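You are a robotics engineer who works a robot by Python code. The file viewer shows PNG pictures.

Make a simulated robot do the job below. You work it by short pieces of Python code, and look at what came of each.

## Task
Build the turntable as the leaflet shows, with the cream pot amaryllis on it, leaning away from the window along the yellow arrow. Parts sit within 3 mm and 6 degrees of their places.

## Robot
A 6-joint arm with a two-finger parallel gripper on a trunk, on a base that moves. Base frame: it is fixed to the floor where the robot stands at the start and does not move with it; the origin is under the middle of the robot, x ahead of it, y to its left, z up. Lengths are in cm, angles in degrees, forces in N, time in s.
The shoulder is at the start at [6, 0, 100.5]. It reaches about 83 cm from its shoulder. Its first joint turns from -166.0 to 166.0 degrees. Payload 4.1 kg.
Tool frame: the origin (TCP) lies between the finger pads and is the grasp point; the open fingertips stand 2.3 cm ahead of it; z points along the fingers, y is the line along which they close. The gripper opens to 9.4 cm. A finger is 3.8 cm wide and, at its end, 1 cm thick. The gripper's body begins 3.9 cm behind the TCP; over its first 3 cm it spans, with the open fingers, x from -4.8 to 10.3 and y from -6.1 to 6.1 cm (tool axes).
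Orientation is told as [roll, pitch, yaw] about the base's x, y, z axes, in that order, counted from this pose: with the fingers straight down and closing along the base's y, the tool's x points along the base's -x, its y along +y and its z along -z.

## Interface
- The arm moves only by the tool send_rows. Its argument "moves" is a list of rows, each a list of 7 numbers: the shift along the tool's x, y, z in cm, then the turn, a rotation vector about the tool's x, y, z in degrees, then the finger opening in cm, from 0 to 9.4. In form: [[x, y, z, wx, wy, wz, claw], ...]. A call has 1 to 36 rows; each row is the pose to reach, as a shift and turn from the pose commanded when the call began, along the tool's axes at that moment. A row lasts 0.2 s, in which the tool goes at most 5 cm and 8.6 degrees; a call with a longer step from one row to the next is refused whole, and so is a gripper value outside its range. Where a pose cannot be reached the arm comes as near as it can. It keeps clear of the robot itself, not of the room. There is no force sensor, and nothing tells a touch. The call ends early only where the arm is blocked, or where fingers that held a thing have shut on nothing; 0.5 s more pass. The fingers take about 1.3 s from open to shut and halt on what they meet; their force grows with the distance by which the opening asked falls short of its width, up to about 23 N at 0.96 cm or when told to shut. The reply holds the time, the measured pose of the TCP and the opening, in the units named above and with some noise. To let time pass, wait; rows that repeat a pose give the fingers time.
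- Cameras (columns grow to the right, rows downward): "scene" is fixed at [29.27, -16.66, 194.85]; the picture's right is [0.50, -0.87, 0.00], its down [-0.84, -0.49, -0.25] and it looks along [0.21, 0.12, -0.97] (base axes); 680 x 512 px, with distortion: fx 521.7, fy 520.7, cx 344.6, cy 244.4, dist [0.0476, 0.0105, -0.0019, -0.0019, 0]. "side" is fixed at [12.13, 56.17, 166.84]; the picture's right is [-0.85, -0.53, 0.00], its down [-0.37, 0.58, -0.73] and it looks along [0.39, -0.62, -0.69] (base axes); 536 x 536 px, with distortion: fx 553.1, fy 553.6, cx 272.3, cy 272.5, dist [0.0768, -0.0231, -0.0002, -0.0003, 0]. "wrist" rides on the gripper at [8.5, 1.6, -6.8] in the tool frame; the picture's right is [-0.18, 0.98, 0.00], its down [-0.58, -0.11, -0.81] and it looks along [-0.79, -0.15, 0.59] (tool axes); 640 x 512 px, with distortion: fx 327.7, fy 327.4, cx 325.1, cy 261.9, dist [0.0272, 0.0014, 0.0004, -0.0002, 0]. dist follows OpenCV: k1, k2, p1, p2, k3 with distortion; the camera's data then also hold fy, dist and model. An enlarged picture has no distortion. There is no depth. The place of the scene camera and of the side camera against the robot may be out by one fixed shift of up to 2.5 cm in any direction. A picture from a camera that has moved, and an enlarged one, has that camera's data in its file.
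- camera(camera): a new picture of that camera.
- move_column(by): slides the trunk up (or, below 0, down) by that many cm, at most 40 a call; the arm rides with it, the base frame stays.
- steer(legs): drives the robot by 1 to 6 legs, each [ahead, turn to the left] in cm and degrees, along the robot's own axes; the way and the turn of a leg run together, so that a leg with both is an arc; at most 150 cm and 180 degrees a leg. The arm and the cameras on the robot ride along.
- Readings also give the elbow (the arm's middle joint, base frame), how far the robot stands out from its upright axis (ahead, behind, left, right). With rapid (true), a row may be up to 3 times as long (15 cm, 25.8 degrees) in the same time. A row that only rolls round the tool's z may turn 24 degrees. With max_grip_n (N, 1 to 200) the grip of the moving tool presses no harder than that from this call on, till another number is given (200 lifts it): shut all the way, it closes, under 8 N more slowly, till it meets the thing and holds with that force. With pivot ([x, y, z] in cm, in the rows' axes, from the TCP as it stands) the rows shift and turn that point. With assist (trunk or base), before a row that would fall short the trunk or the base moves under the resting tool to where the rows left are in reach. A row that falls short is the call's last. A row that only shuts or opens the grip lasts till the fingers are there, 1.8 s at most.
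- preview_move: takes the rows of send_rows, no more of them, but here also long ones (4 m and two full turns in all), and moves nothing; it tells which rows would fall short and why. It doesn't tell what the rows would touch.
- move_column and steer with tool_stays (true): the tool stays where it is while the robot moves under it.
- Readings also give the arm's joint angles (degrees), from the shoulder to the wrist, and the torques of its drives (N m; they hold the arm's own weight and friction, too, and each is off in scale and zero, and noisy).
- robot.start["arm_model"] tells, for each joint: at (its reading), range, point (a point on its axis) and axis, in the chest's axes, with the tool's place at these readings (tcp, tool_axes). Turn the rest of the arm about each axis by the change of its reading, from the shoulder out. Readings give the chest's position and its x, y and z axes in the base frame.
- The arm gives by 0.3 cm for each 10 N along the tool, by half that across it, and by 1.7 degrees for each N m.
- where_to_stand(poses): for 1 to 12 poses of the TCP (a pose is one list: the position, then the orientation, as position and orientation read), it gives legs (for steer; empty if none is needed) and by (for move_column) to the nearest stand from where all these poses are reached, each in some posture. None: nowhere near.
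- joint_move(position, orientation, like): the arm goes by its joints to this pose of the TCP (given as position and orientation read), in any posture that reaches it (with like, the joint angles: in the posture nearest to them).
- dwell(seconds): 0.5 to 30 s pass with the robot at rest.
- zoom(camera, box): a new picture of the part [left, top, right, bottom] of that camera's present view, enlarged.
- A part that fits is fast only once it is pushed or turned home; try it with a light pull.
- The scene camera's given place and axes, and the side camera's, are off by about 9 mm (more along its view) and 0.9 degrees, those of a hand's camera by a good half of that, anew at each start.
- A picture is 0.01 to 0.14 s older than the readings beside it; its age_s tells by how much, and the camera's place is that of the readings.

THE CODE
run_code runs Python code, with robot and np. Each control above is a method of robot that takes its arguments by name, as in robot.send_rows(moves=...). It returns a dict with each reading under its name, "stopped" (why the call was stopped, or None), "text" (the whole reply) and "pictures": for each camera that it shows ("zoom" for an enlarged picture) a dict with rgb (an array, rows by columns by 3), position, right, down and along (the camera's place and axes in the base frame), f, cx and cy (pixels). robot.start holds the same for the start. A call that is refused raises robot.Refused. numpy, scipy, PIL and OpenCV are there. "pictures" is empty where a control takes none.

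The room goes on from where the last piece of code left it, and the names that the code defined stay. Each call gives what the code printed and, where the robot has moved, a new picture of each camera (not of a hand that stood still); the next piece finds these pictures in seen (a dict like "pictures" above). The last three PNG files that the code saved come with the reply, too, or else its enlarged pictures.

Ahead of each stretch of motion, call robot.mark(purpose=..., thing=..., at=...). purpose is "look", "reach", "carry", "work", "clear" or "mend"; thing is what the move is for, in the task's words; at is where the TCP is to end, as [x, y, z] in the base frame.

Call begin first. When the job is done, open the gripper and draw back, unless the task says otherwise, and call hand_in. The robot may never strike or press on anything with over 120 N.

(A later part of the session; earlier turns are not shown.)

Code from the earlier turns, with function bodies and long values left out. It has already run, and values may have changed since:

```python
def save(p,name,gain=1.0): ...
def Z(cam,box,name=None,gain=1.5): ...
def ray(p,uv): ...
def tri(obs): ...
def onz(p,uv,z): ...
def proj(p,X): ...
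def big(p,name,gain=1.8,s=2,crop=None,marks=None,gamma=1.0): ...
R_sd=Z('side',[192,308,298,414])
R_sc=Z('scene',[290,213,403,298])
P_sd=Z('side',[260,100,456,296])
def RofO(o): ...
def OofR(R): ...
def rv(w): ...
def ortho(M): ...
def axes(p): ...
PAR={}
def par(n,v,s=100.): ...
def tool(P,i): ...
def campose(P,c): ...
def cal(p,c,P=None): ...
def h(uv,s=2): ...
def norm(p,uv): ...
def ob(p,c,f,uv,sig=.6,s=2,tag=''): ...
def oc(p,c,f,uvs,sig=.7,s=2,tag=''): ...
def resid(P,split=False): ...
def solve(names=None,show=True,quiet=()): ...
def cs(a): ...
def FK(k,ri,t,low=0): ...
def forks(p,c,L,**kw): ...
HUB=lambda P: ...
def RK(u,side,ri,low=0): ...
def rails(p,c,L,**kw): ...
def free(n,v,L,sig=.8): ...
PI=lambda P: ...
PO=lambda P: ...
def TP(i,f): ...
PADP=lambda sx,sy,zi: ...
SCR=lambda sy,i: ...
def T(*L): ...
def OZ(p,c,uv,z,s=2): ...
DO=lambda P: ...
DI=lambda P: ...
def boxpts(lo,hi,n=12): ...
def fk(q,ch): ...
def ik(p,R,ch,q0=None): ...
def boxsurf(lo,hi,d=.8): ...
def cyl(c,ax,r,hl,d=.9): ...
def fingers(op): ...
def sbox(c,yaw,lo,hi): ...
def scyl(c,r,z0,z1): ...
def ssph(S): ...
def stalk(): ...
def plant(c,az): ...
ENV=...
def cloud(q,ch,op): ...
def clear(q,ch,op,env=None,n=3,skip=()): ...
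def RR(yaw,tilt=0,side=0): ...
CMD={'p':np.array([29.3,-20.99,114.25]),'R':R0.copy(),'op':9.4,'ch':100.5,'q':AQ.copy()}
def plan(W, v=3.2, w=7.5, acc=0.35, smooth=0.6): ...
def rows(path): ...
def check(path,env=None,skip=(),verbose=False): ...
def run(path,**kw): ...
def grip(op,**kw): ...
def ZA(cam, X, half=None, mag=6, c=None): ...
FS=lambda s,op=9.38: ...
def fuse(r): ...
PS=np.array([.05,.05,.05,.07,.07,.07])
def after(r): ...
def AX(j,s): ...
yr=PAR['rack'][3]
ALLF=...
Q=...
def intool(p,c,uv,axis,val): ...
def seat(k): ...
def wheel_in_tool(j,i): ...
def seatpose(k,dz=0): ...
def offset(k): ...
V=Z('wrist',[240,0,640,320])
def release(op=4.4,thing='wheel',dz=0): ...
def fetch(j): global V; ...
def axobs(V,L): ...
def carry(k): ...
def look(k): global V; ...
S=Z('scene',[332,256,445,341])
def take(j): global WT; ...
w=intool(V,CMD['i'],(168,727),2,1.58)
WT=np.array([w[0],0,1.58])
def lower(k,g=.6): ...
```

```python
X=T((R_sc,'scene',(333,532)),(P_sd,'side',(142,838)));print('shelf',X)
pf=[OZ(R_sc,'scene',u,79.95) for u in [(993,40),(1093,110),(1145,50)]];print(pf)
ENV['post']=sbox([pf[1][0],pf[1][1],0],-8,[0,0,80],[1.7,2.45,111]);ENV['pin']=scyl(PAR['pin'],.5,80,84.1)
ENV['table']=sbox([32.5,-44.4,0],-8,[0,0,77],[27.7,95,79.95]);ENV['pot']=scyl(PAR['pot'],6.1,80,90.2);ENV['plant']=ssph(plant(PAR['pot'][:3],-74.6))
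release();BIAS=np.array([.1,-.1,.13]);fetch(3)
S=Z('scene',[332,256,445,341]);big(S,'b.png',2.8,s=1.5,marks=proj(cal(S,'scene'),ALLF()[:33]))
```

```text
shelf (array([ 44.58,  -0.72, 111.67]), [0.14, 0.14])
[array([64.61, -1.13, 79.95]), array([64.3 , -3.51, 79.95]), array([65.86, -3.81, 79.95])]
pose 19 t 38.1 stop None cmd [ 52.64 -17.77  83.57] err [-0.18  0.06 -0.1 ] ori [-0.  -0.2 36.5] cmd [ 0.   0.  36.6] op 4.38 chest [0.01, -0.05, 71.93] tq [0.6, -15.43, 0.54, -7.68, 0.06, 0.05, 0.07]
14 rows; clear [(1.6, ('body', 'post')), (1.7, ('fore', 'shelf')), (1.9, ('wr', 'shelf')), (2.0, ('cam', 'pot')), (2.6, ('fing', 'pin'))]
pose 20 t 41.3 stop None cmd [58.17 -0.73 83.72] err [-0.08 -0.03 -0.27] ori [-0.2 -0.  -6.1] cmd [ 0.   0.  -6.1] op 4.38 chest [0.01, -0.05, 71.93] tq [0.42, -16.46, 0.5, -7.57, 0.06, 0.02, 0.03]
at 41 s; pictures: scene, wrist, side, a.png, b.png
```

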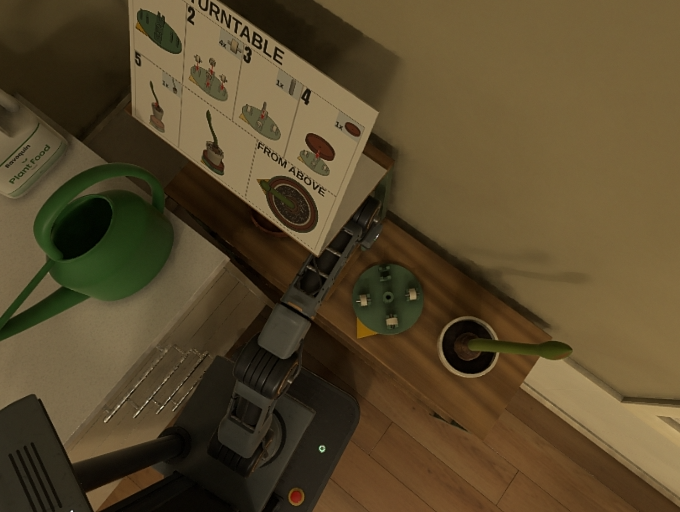

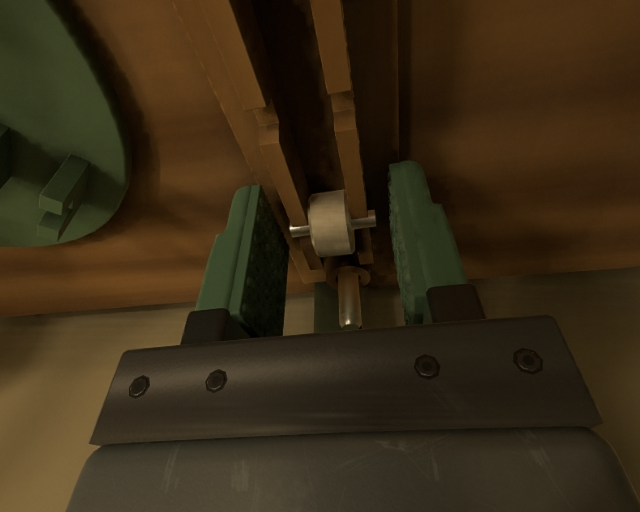

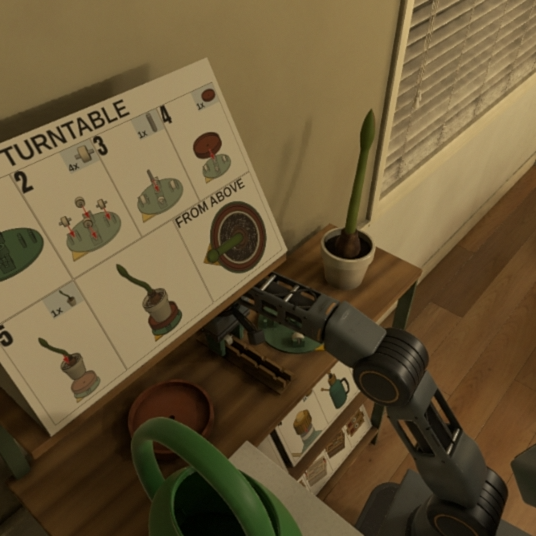

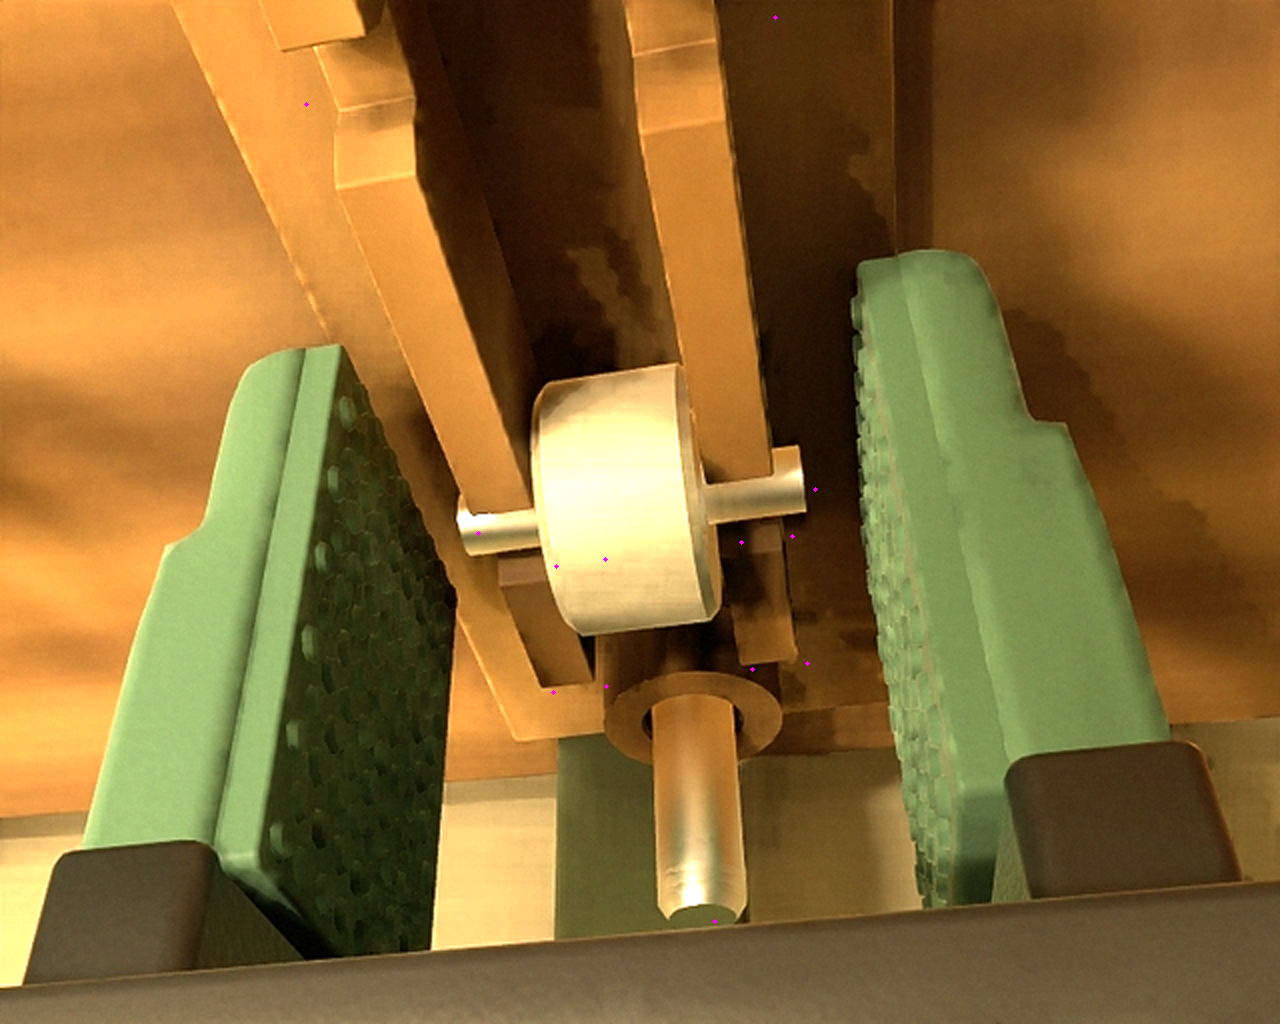

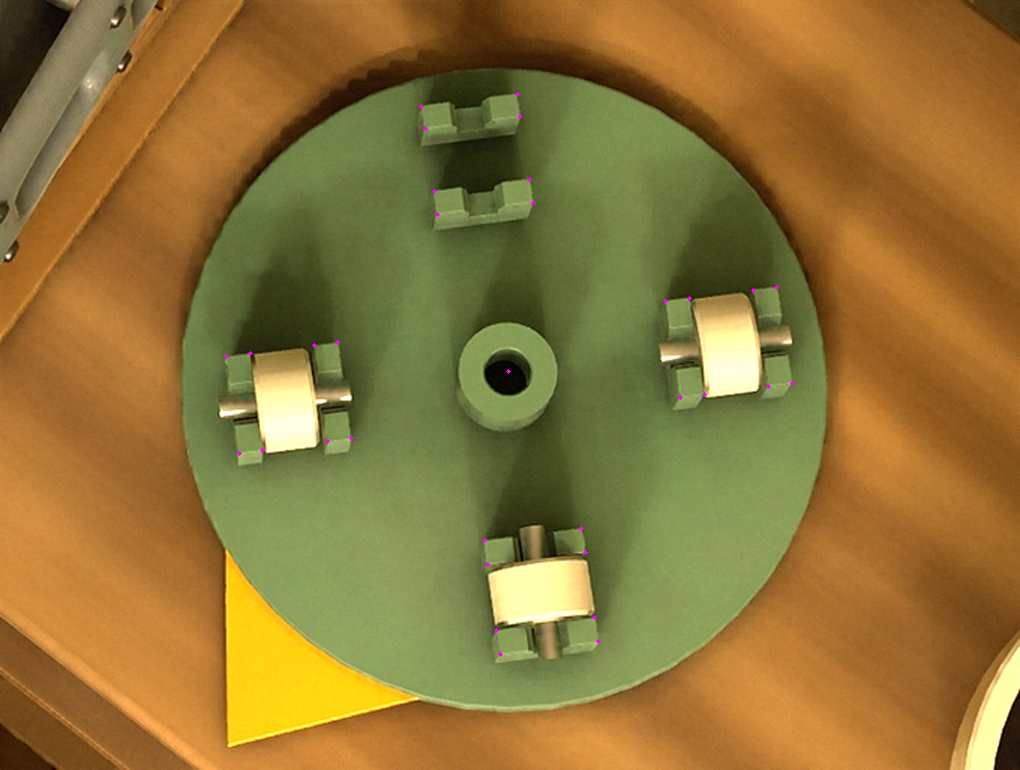

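```python
V20=V;PIN20=ZA('wrist',PAR['pin']-[0,0,1.3],mag=5);big(PIN20,'b.png',3)
rails(V,20,[(1,-1,1,(540,687)),(1,-1,0,(593,682)),(1,1,0,(740,664)),(1,1,1,(795,658))],sig=.8)
axobs(V,[(3,-1,(463,526)),(3,1,(802,479))])
take(3);BIAS=np.array([.13,-.02,.13]);carry(0);look(0)
```

```text
rms 0.6411999819811036 7
p20 [ 0.113  0.106  0.015  0.014  0.005 -0.   ] +- [0.04 0.01 0.03 0.07 0.07 0.07]
wheel in tool [0.13 0.01 1.47]
pose 21 t 43.1 stop None cmd [58.17 -0.73 83.72] err [-0.05  0.   -0.15] ori [-0.3 -0.1 -6.2] cmd [ 0.   0.  -6.1] op 3.11 chest [0.01, -0.05, 71.93] tq [0.26, -16.23, 0.57, -7.58, 0.09, 0.07, 0.1]
14 rows; clear [(1.6, ('body', 'post')), (1.6, ('fore', 'shelf')), (1.8, ('wr', 'shelf')), (2.0, ('fing', 'pin')), (2.9, ('wr', 'post'))]
pose 22 t 46.4 stop None cmd [ 53.76 -10.37  85.7 ] err [-0.07 -0.06 -0.17] ori [ -0.    0.1 -53.1] cmd [  0.    0.  -53.4] op 3.11 chest [0.01, -0.05, 71.93] tq [0.32, -15.08, 0.57, -7.43, 0.06, -0.01, 0.06]
to seat (base) [-0.06  0.08 -2.16] tool [0.1  0.01 2.16] ori [ -0.05   0.08 -53.1 ] true-cmd [-0.07 -0.06 -0.17]
[(0, 0, 1, (855, 560)), (0, 0, -1, (902, 700)), (0, 1, 1, (903, 553)), (0, 1, -1, (945, 694)), (0, 2, 1, (1040, 532)), (0, 2, -1, (1063, 679)), (0, 3, 1, (1091, 524)), (0, 3, -1, (1107, 673)), (1, 0, 1, (284, 417)), (1, 0, -1, (499, 377)), (1, 1, 1, (243, 364)), (1, 1, -1, (466, 320)), (1, 2, 1, (110, 192)), (1, 2, -1, (360, 135)), (1, 3, 1, (52, 117)), (1, 3, -1, (313, 54)), (2, 0, 1, (359, 772)), (2, 0, -1, (240, 655)), (2, 1, 1, (323, 777)), (2, 1, -1, (200, 661)), (2, 2, 1, (227, 790)), (2, 2, -1, (92, 677)), (2, 3, 1, (192, 794)), (2, 3, -1, (54, 683)), (3, 0, 1, (769, 845)), (3, 0, -1, (629, 861)), (3, 1, 1, (781, 865)), (3, 1, -1, (644, 881)), (3, 2, 1, (810, 916)), (3, 2, -1, (682, 929)), (3, 3, 1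, (820, 933)), (3, 3, -1, (694, 946))]
at 46 s; pictures: scene, wrist, side, b.png, a.png
```

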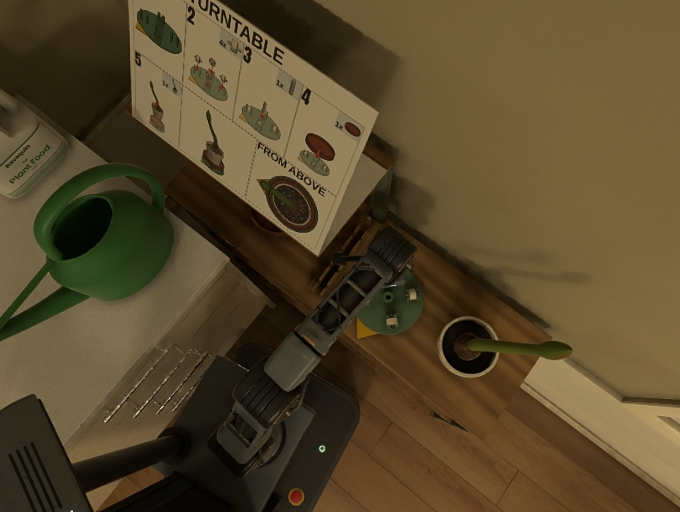

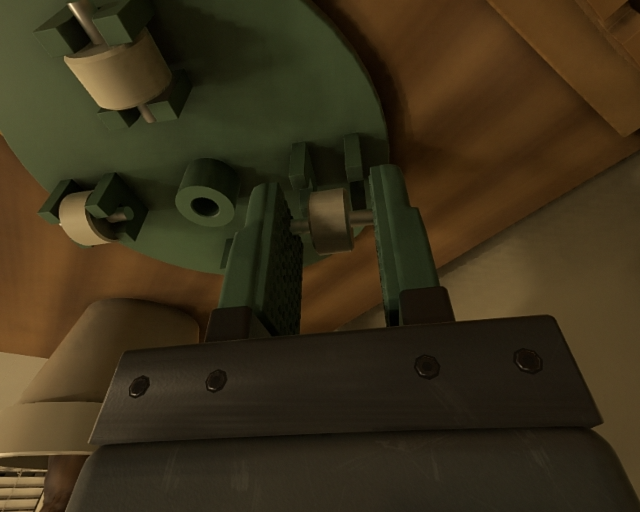

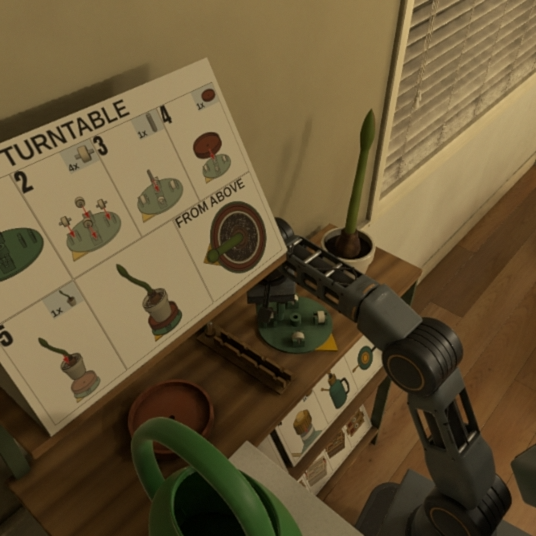

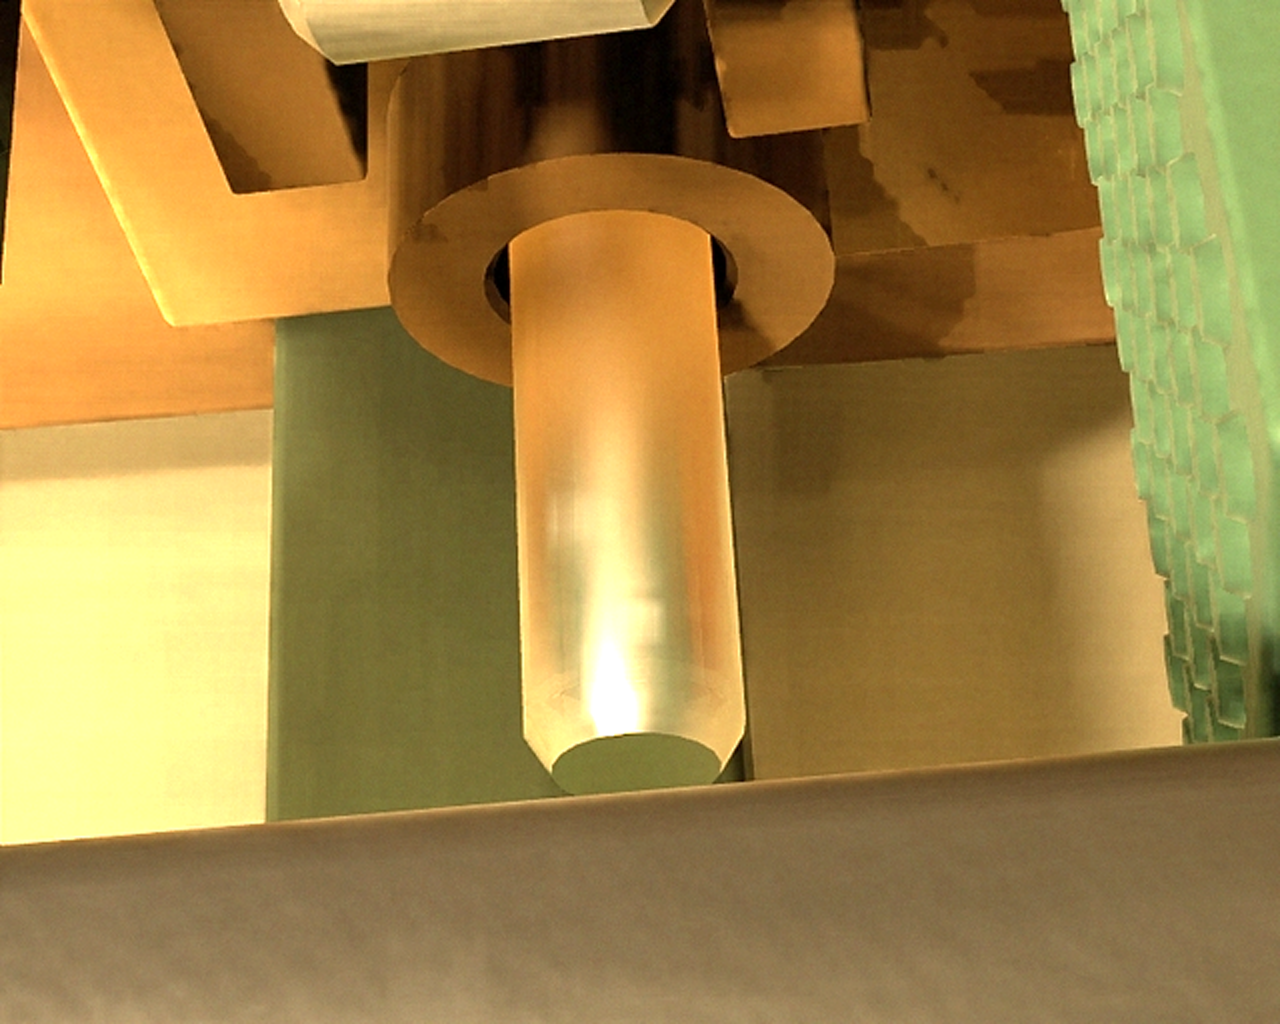

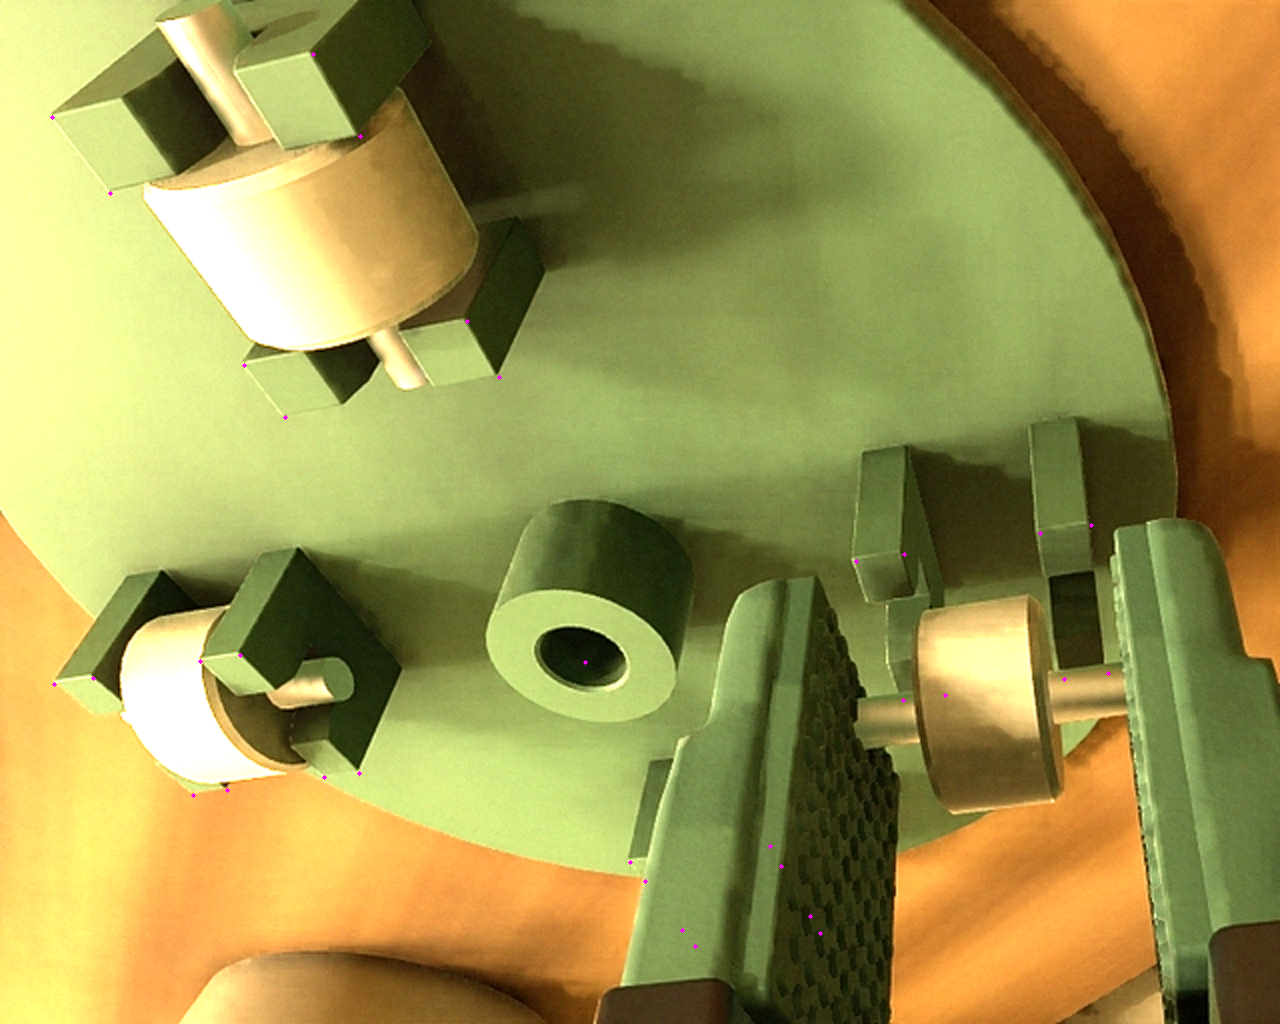

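```python
i=CMD['i']
forks(V,i,[(0,0,1,(853,557)),(0,1,1,(901,550)),(0,2,1,(1038,529)),(0,3,1,(1088,522)),(1,0,-1,(498,374)),(1,1,-1,(465,318)),(1,3,1,(53,115)),(1,3,-1,(312,52)),(1,2,-1,(359,133)),(1,2,1,(111,190)),(2,0,1,(358,769)),(2,0,-1,(240,652)),(2,1,-1,(200,658)),(2,3,-1,(55,680)),(2,0,-1,1,(299,547))],sig=.8)
solve(['p%d'%i]);w=intool(V,i,(861,723),2,1.56);print(w);WT=np.array([w[0],0,1.56])
lower(0,.8);look(0)
```

```text
rms 0.6230408020029484 7
p22 [ 0.027  0.018  0.064 -0.007  0.007 -0.007] +- [0.01 0.01 0.01 0.06 0.06 0.04]
[ 0.19 -1.56  1.56]
to seat (base) [-0.05  0.02 -2.14] tool [ 0.04 -0.03  2.14] ori [ -0.06   0.08 -53.11] true-cmd [-0.04 -0.05 -0.11]
pose 23 t 48.1 stop None cmd [ 53.72 -10.35  83.54] err [-0.16 -0.02  0.05] ori [ -0.    0.  -53.6] cmd [  0.    0.  -53.4] op 3.11 chest [-0.0, -0.05, 71.93] tq [-0.32, -13.96, 0.43, -6.6, 0.1, 0.06, 0.12]
to seat (base) [ 0.1  -0.03 -0.12] tool [-0.08  0.07  0.12] ori [ -0.     0.03 -53.57] true-cmd [-0.16 -0.02  0.05]
[(0, 0, 1, (853, 690)), (0, 0, -1, (906, 822)), (0, 1, 1, (905, 682)), (0, 1, -1, (951, 816)), (0, 2, 1, (1055, 661)), (0, 2, -1, (1079, 800)), (0, 3, 1, (1111, 653)), (0, 3, -1, (1127, 795)), (1, 0, 1, (221, 555)), (1, 0, -1, (455, 514)), (1, 1, 1, (172, 504)), (1, 1, -1, (416, 458)), (1, 2, 1, (9, 332)), (1, 2, -1, (286, 271)), (1, 3, -1, (227, 187)), (2, 0, 1, (325, 892)), (2, 0, -1, (189, 784)), (2, 1, 1, (287, 897)), (2, 1, -1, (147, 790)), (2, 2, 1, (185, 909)), (2, 2, -1, (33, 806)), (2, 3, 1, (149, 914)), (3, 0, 1, (765, 957)), (3, 0, -1, (616, 972)), (3, 1, 1, (778, 975)), (3, 1, -1, (633, 990)), (3, 2, 1, (810, 1020))]
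at 48 s; pictures: scene, wrist, side, a.png
```

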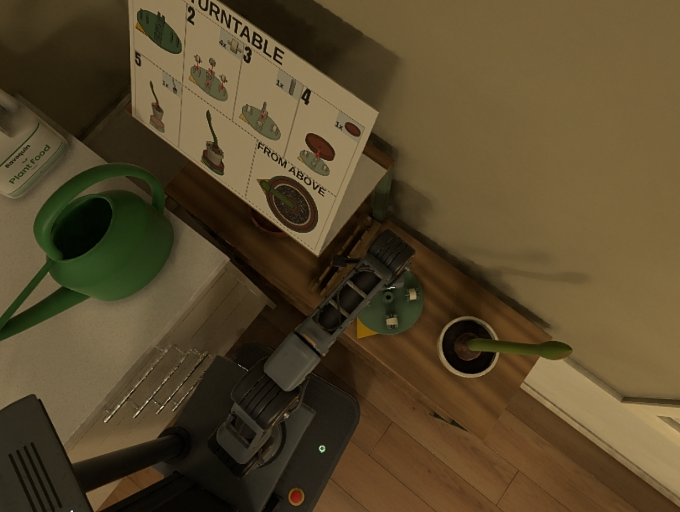

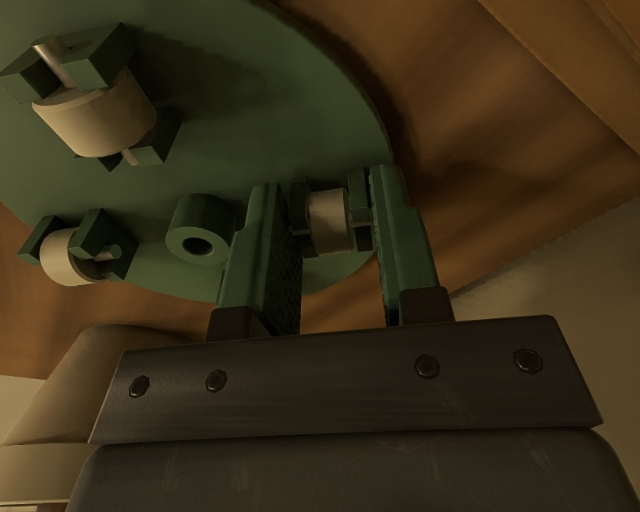

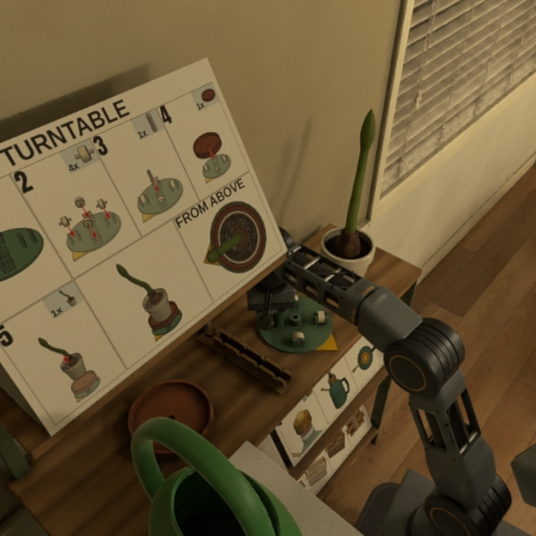

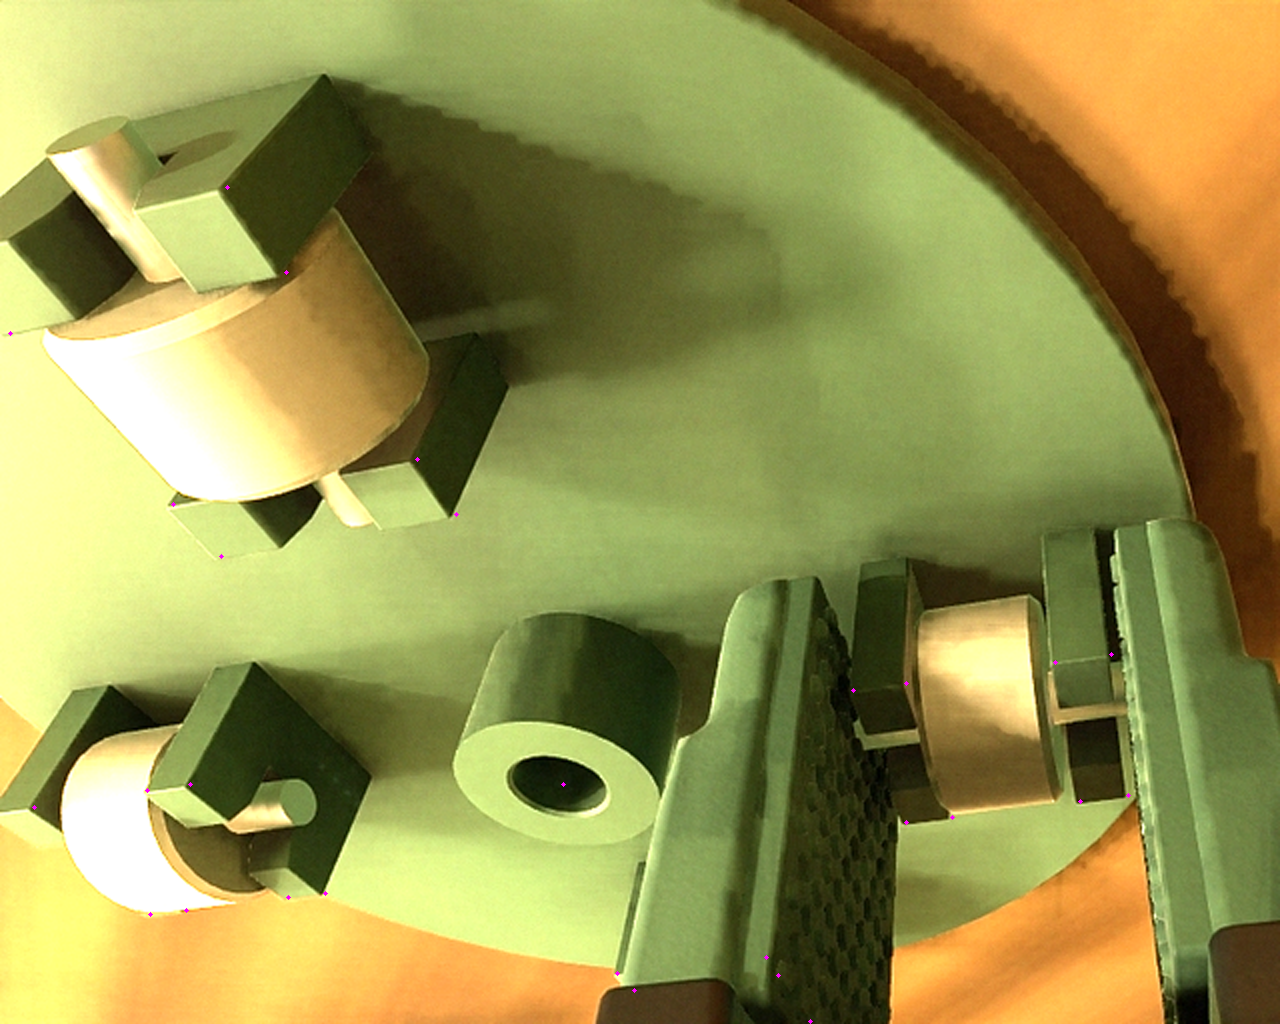

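```python
V23=V
forks(V,23,[(0,0,1,(851,691)),(0,1,1,(903,684)),(0,2,1,(1051,664)),(0,3,1,(1107,656)),(1,0,-1,(452,517)),(1,1,-1,(413,462)),(1,3,-1,(224,192)),(1,2,-1,(282,275)),(1,1,1,(170,507)),(2,0,1,(324,893)),(2,0,-1,(189,785)),(2,1,-1,(147,791)),(2,0,-1,1,(253,661))],sig=.8)
ob(PIN20,20,lambda P:P['pin'],(637,770),1.5,tag='pin')
par('sock',[62.6,-1.1,81.8,1.]);SK=lambda P:P['sock']
oc(PIN20,20,SK,[(388,280),(835,265),(630,153),(470,182),(790,198),(470,372),(780,348)],1.2,tag='sock')
oc(R_sc,'scene',SK,[(885,103),(1001,103),(943,160)],1,tag='sock');oc(R_sd,'side',SK,[(126,238),(233,240),(180,279)],1,tag='sock')
par('hole',[.6]);HO=lambda P:np.r_[HUB(P),P['hole']]
oc(V,23,HO,[(507,781),(612,791),(556,755),(565,817)],1,tag='hole')
solve(quiet=Q+('p0','p1','p2','p3','p5','wu','wv','ax','pad'))
a=cal(PIN20,20);n=cs(-6)
def onplane(a,uv,X0,n): o,d=ray(a,h(uv));return o+d*((X0-o)@n)/(d@n)
for l,r_ in [((510,290),(715,280)),((524,720),(745,710))]:
    A,B=onplane(a,l,PAR['pin'],n),onplane(a,r_,PAR['pin'],n);print('pin',(A+B)/2,np.linalg.norm(A-B))
pf=[OZ(R_sc,'scene',u,79.95) for u in [(993,40),(1093,110),(1145,50)]];print(pf,[onplane(a,u,pf[1],cs(-8)).round(2) for u in [(272,500),(733,500)]],OZ(PIN20,20,(272,410),79.95),OZ(PIN20,20,(172,326),80.57))
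Rp=RR(-8,22);Pg=PAR['pin']-[0,0,1.0]-Rp@np.array([-.25,0,2.3]);print(Pg)
q,_=ik(Pg,Rp,CMD['ch']);print(q,clear(q,CMD['ch'],2.4,n=6))
```

```text
rms 0.5885253177206183 12
he [ 0.635 -0.202 -0.114 -0.323 -0.089  0.152] +- [0.02 0.01 0.05 0.03 0.04 0.06]
base [ 49.185 -13.485  82.567  36.561] +- [0.02 0.02 0.05 0.06]
rack [42.457  1.003 82.303 -6.134] +- [0.03 0.02 0.05 0.06]
pin [62.543 -1.131 84.112] +- [0.04 0.03 0.06]
p6 [ 0.032 -0.01   0.034 -0.002 -0.027  0.002] +- [0.02 0.02 0.02 0.06 0.05 0.04]
p7 [ 0.002 -0.017  0.034  0.017 -0.004 -0.027] +- [0.02 0.02 0.02 0.06 0.06 0.05]
p8 [ 0.  0.  0. -0. -0.  0.] +- [0.05 0.05 0.05 0.07 0.07 0.07]
p10 [ 0.026  0.08   0.005  0.01  -0.01  -0.001] +- [0.04 0.02 0.03 0.07 0.07 0.07]
p12 [-0.001 -0.025 -0.02  -0.021 -0.012 -0.003] +- [0.02 0.02 0.02 0.06 0.06 0.05]
p13 [-0.  0. -0. -0. -0. -0.] +- [0.05 0.05 0.05 0.07 0.07 0.07]
p15 [ 0.013 -0.007  0.036  0.002 -0.007  0.   ] +- [0.04 0.02 0.03 0.07 0.07 0.07]
p17 [ 0. -0. -0.  0.  0. -0.] +- [0.05 0.05 0.05 0.07 0.07 0.07]
p18 [-0. -0. -0.  0.  0. -0.] +- [0.05 0.05 0.05 0.07 0.07 0.07]
p20 [ 0.06   0.073  0.011  0.002  0.002 -0.009] +- [0.04 0.02 0.03 0.07 0.07 0.07]
p22 [-0.002 -0.007  0.052 -0.005  0.004  0.   ] +- [0.02 0.02 0.02 0.06 0.06 0.05]
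p23 [-0.006  0.016 -0.01  -0.021 -0.005  0.002] +- [0.02 0.02 0.02 0.06 0.06 0.05]
sock [62.506 -1.129 81.529  1.095] +- [0.05 0.03 0.06 0.01]
hole [0.618] +- [0.02]
pin [62.54373918 -1.12682542 81.53239858] 1.0177281522463153
pin [62.54339758 -1.13007557 83.84589012] 1.003282661945622
[array([64.56, -1.16, 79.95]), array([64.26, -3.54, 79.95]), array([65.82, -3.84, 79.95])] [array([64.27, -3.47, 81.42]), array([64.62, -0.97, 81.65])] [65.68 -3.97 79.95] [63.68 -3.88 80.57]
[61.4605577  -0.97875702 85.15084031]
[ 0.06781168 22.03998559  0.         70.61930808 -3.25137223 65.56718449  8.70887027] [(0.5, 'fing', 'post'), (0.7, 'fing', 'pin'), (0.8, 'body', 'post'), (2.8, 'fing', 'wall'), (3.1, 'body', 'wall'), (4.2, 'fore', 'shelf')]
at 48 s; pictures: none, as the robot has not moved
```

```python
release()
Rp=RR(-8,23);Pg=PAR['pin']-[0,0,1.05]-Rp@np.array([-.3,0,2.3]);g=Pg+[.03,-.08,.18]
robot.mark(purpose='reach',thing='pin',at=[float(x) for x in Pg])
c=CMD['p'];pre=g-cs(-8)*2.6+[0,0,1.8]
path=plan([(np.r_[c[:2],86.4],CMD['R'],4.4),(np.r_[c[:2]+.15*(pre-c)[:2],87.4],RR(-47,3),4.2),(pre,Rp,2.6),(g,Rp,2.4)],v=2.2,acc=.16,smooth=.3)
E=dict(ENV);E['rails']=sbox(np.r_[PAR['rack'][:2],0],yr,[0,-1.36,80],[17.96,1.36,82.3])
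check(path,E)
run(path)
V=ZA('wrist',PAR['pin']-[0,0,1],mag=2.6);i=CMD['i'];big(V,'a.png',3,marks=proj(cal(V,i),ALLF()[33:]))
t,R=tool(PAR,i);print(R.T@(PAR['pin']-t))
S=Z('scene',[332,256,445,341]);big(S,'b.png',2.8,s=1.5,marks=proj(cal(S,'scene'),ALLF()[:33]))
big(ZA('side',PAR['pin']),'c.png',3,s=1.5)
```

```text
pose 24 t 49.2 stop None cmd [ 53.72 -10.35  83.54] err [-0.2   0.05 -0.14] ori [ -0.    0.  -53.5] cmd [  0.    0.  -53.4] op 4.41 chest [0.01, -0.05, 71.93] tq [-0.16, -14.18, 0.29, -7.99, 0.09, 0.08, 0.12]
16 rows; clear [(0.2, ('fing', 'rails')), (0.6, ('fing', 'pin')), (0.6, ('fing', 'post')), (1.0, ('body', 'post')), (1.7, ('fore', 'shelf'))]
pose 25 t 53.2 stop None cmd [61.41 -1.05 85.24] err [-0.07  0.01 -0.33] ori [ -0.2 -22.9  -7.9] cmd [ -0. -23.  -8.] op 2.3 chest [0.01, -0.05, 71.92] tq [0.59, -15.3, 0.81, -7.68, 0.0, -0.4, 0.12]
[-0.80151636  0.08205062  1.20429359]
at 53 s; pictures: scene, wrist, side, a.png, b.png, c.png
```

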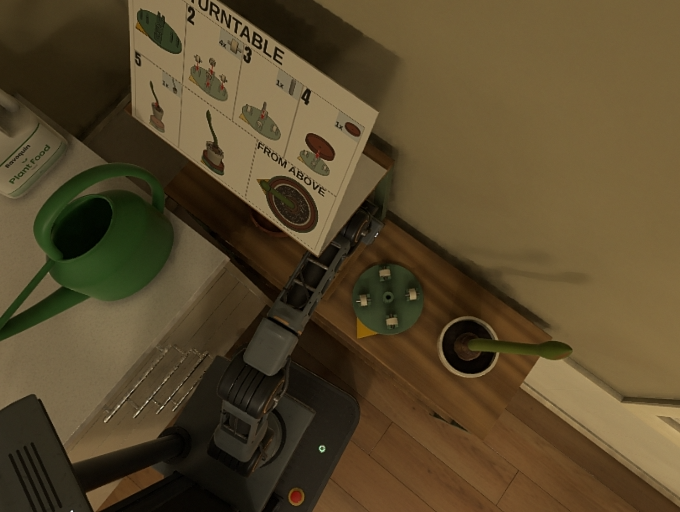

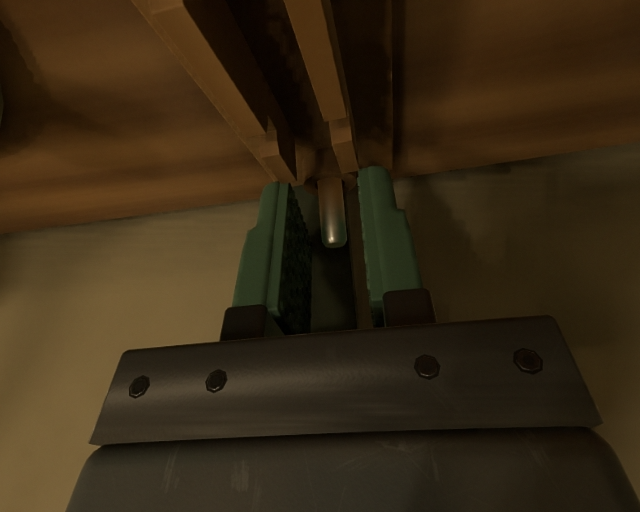

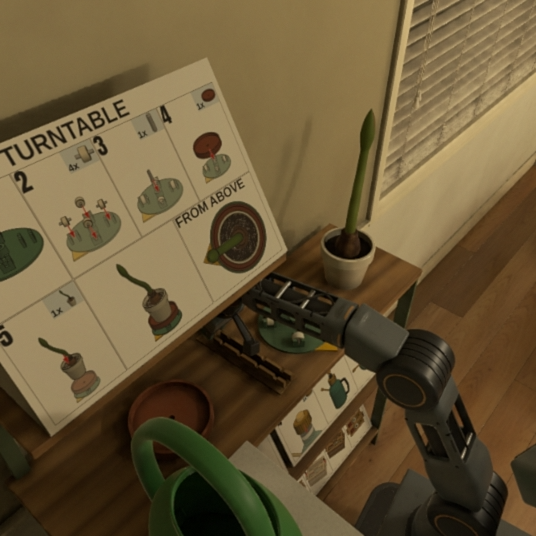

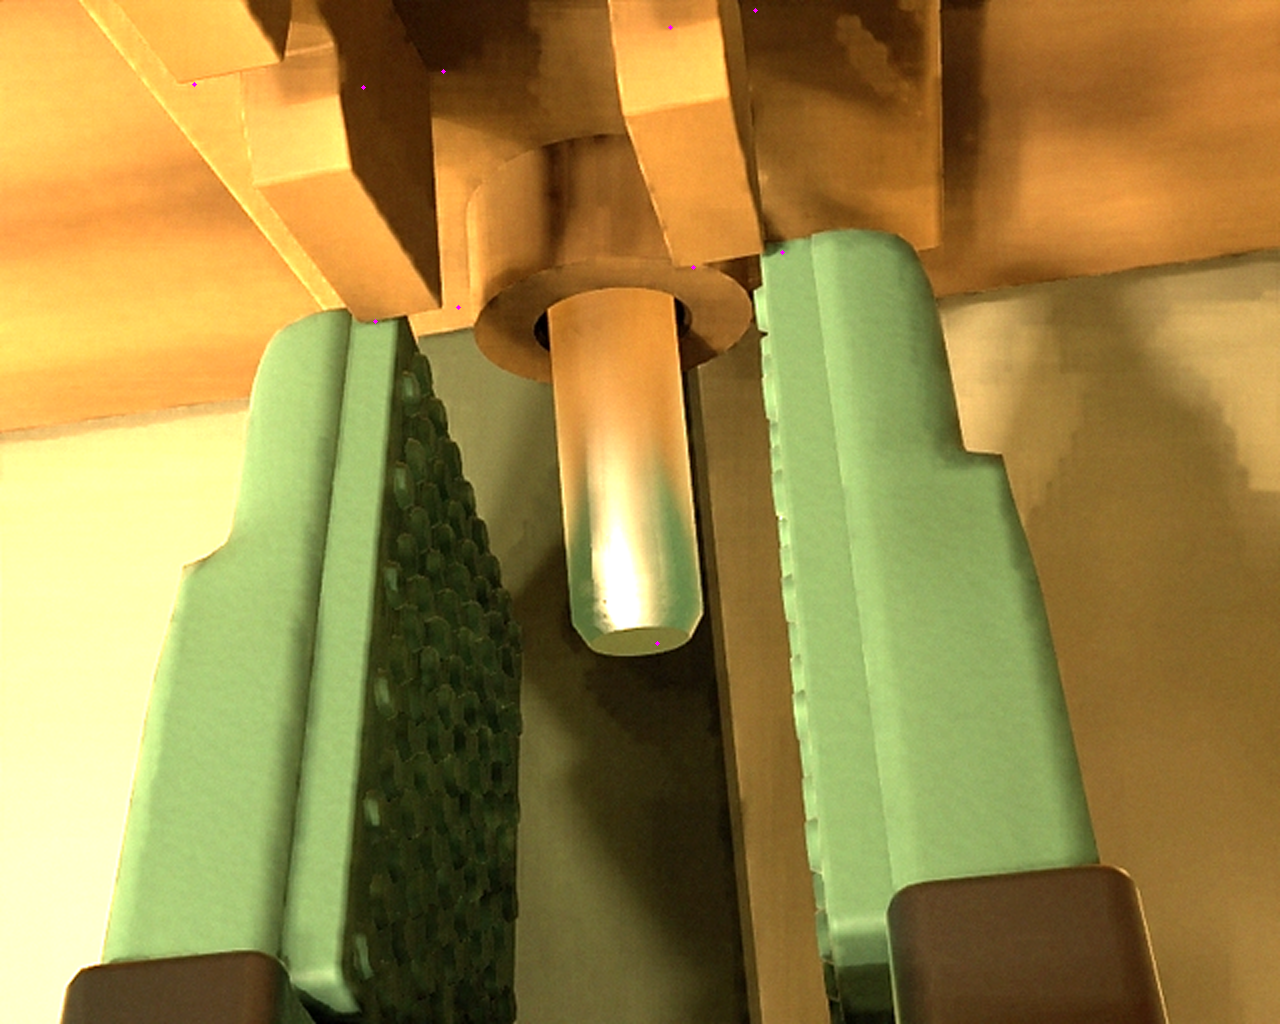

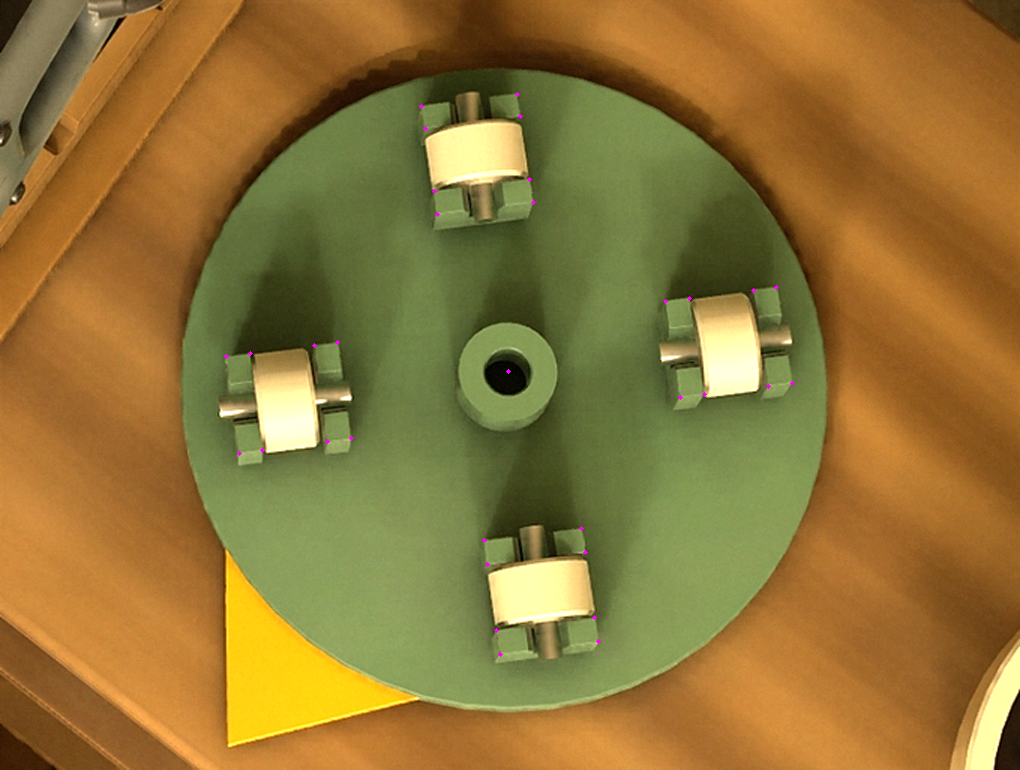

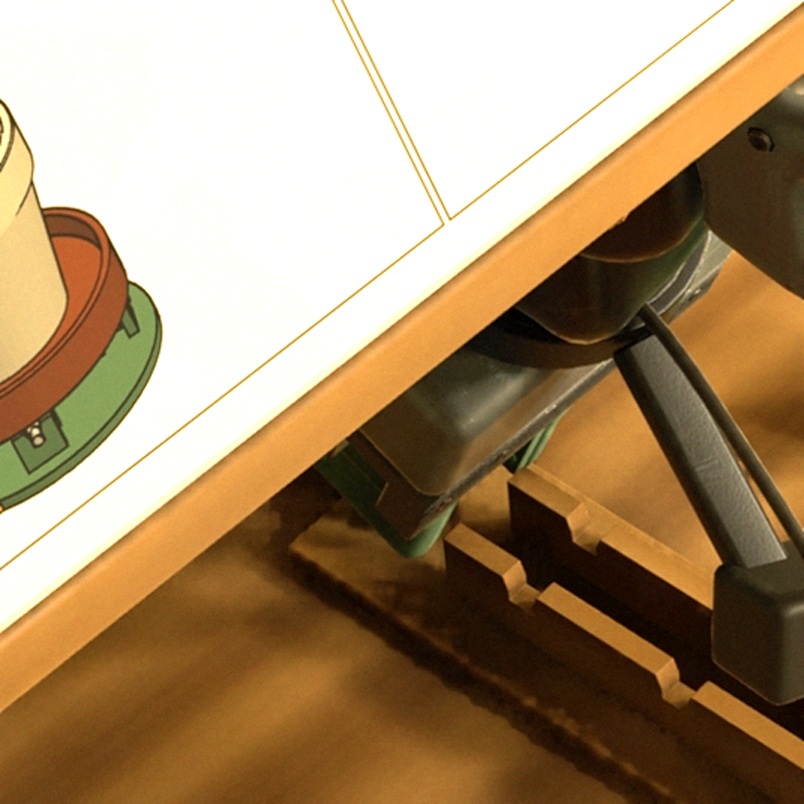

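```python
V25=V
rails(V,25,[(1,-1,1,(358,321)),(1,-1,0,(441,307)),(1,1,0,(675,267)),(1,1,1,(763,252))],sig=.8);ob(V,25,lambda P:P['pin'],(641,642),1,tag='pin')
oc(V,25,SK,[(474,328),(752,312),(610,257),(530,378)],1.2,tag='sock')
solve(['p25']);t,R=tool(PAR,25);PT=R.T@(PAR['pin']-t);PD=R.T@[0,0,-1];print(PT,PD,t-CMD['p'])
r=grip(0,max_grip_n=14);assert .7<r['opening']<1.1
Vg=Z('wrist',[210,110,456,306]);big(Vg,'b.png',3,s=1.5)
hub=HUB(PAR);off=-Rp@(PT*[1,0,1]);c=CMD['p'];zt=PAR['pin'][2]
def pp(x,y,dz): return np.array([x,y,zt+dz])+off+[.13,0,.15]
robot.mark(purpose='carry',thing='pin',at=[float(x) for x in pp(hub[0],hub[1],0)])
path=plan([(c+[0,0,1.9],Rp,0),(pp(61.3,-3.5,2.5),Rp,0),(pp(56,-12.3,3.6),Rp,0),(pp(hub[0]+.4,hub[1],3.5),Rp,0),(pp(hub[0],hub[1],2.55),Rp,0)],v=2.2,acc=.15,smooth=.2)
ENV.pop('pin');assert check(path)>.4
run(path)
V=Z('wrist',[170,50,490,306]);i=CMD['i'];par('p%d'%i,np.zeros(6),PS);t,R=tool(PAR,i)
M=np.r_[ALLF()[:33],[t+R@(PT*[1,0,1]+PD*s) for s in (0,3.55)]]
big(V,'a.png',3,marks=proj(cal(V,i),M));Vs=ZA('side',hub+[0,0,1]);big(Vs,'c.png',3,marks=proj(cal(Vs,'side'),M))
```

```text
rms 0.6181433102795232 8
p25 [ 0.007  0.117  0.024 -0.    -0.011 -0.002] +- [0.03 0.01 0.02 0.07 0.07 0.07]
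[-0.80088665 -0.03494114  1.23021975] [0.38887722 0.00328287 0.92128374] [-0.06580857  0.12287351 -0.30812165]
pose 26 t 54.7 stop None cmd [61.41 -1.05 85.24] err [-0.12  0.   -0.29] ori [ -0.2 -22.9  -7.9] cmd [ -0. -23.  -8.] op 0.9 chest [0.01, -0.05, 71.93] tq [0.18, -14.74, 0.54, -7.97, 0.0, -0.52, 0.09]
17 rows; clear [(0.6, ('fing', 'post')), (1.0, ('body', 'post')), (2.0, ('fore', 'shelf')), (2.5, ('wr', 'shelf')), (2.8, ('fing', 'wall'))]
pose 27 t 58.3 stop None cmd [ 48.11 -13.32  87.63] err [-0.12 -0.   -0.08] ori [ -0.2 -23.   -7.9] cmd [ -0. -23.  -8.] op 0.9 chest [0.01, -0.05, 71.93] tq [0.09, -9.81, 0.2, -8.41, 0.09, -0.39, 0.16]
at 58 s; pictures: scene, wrist, side, b.png, a.png, c.png
```

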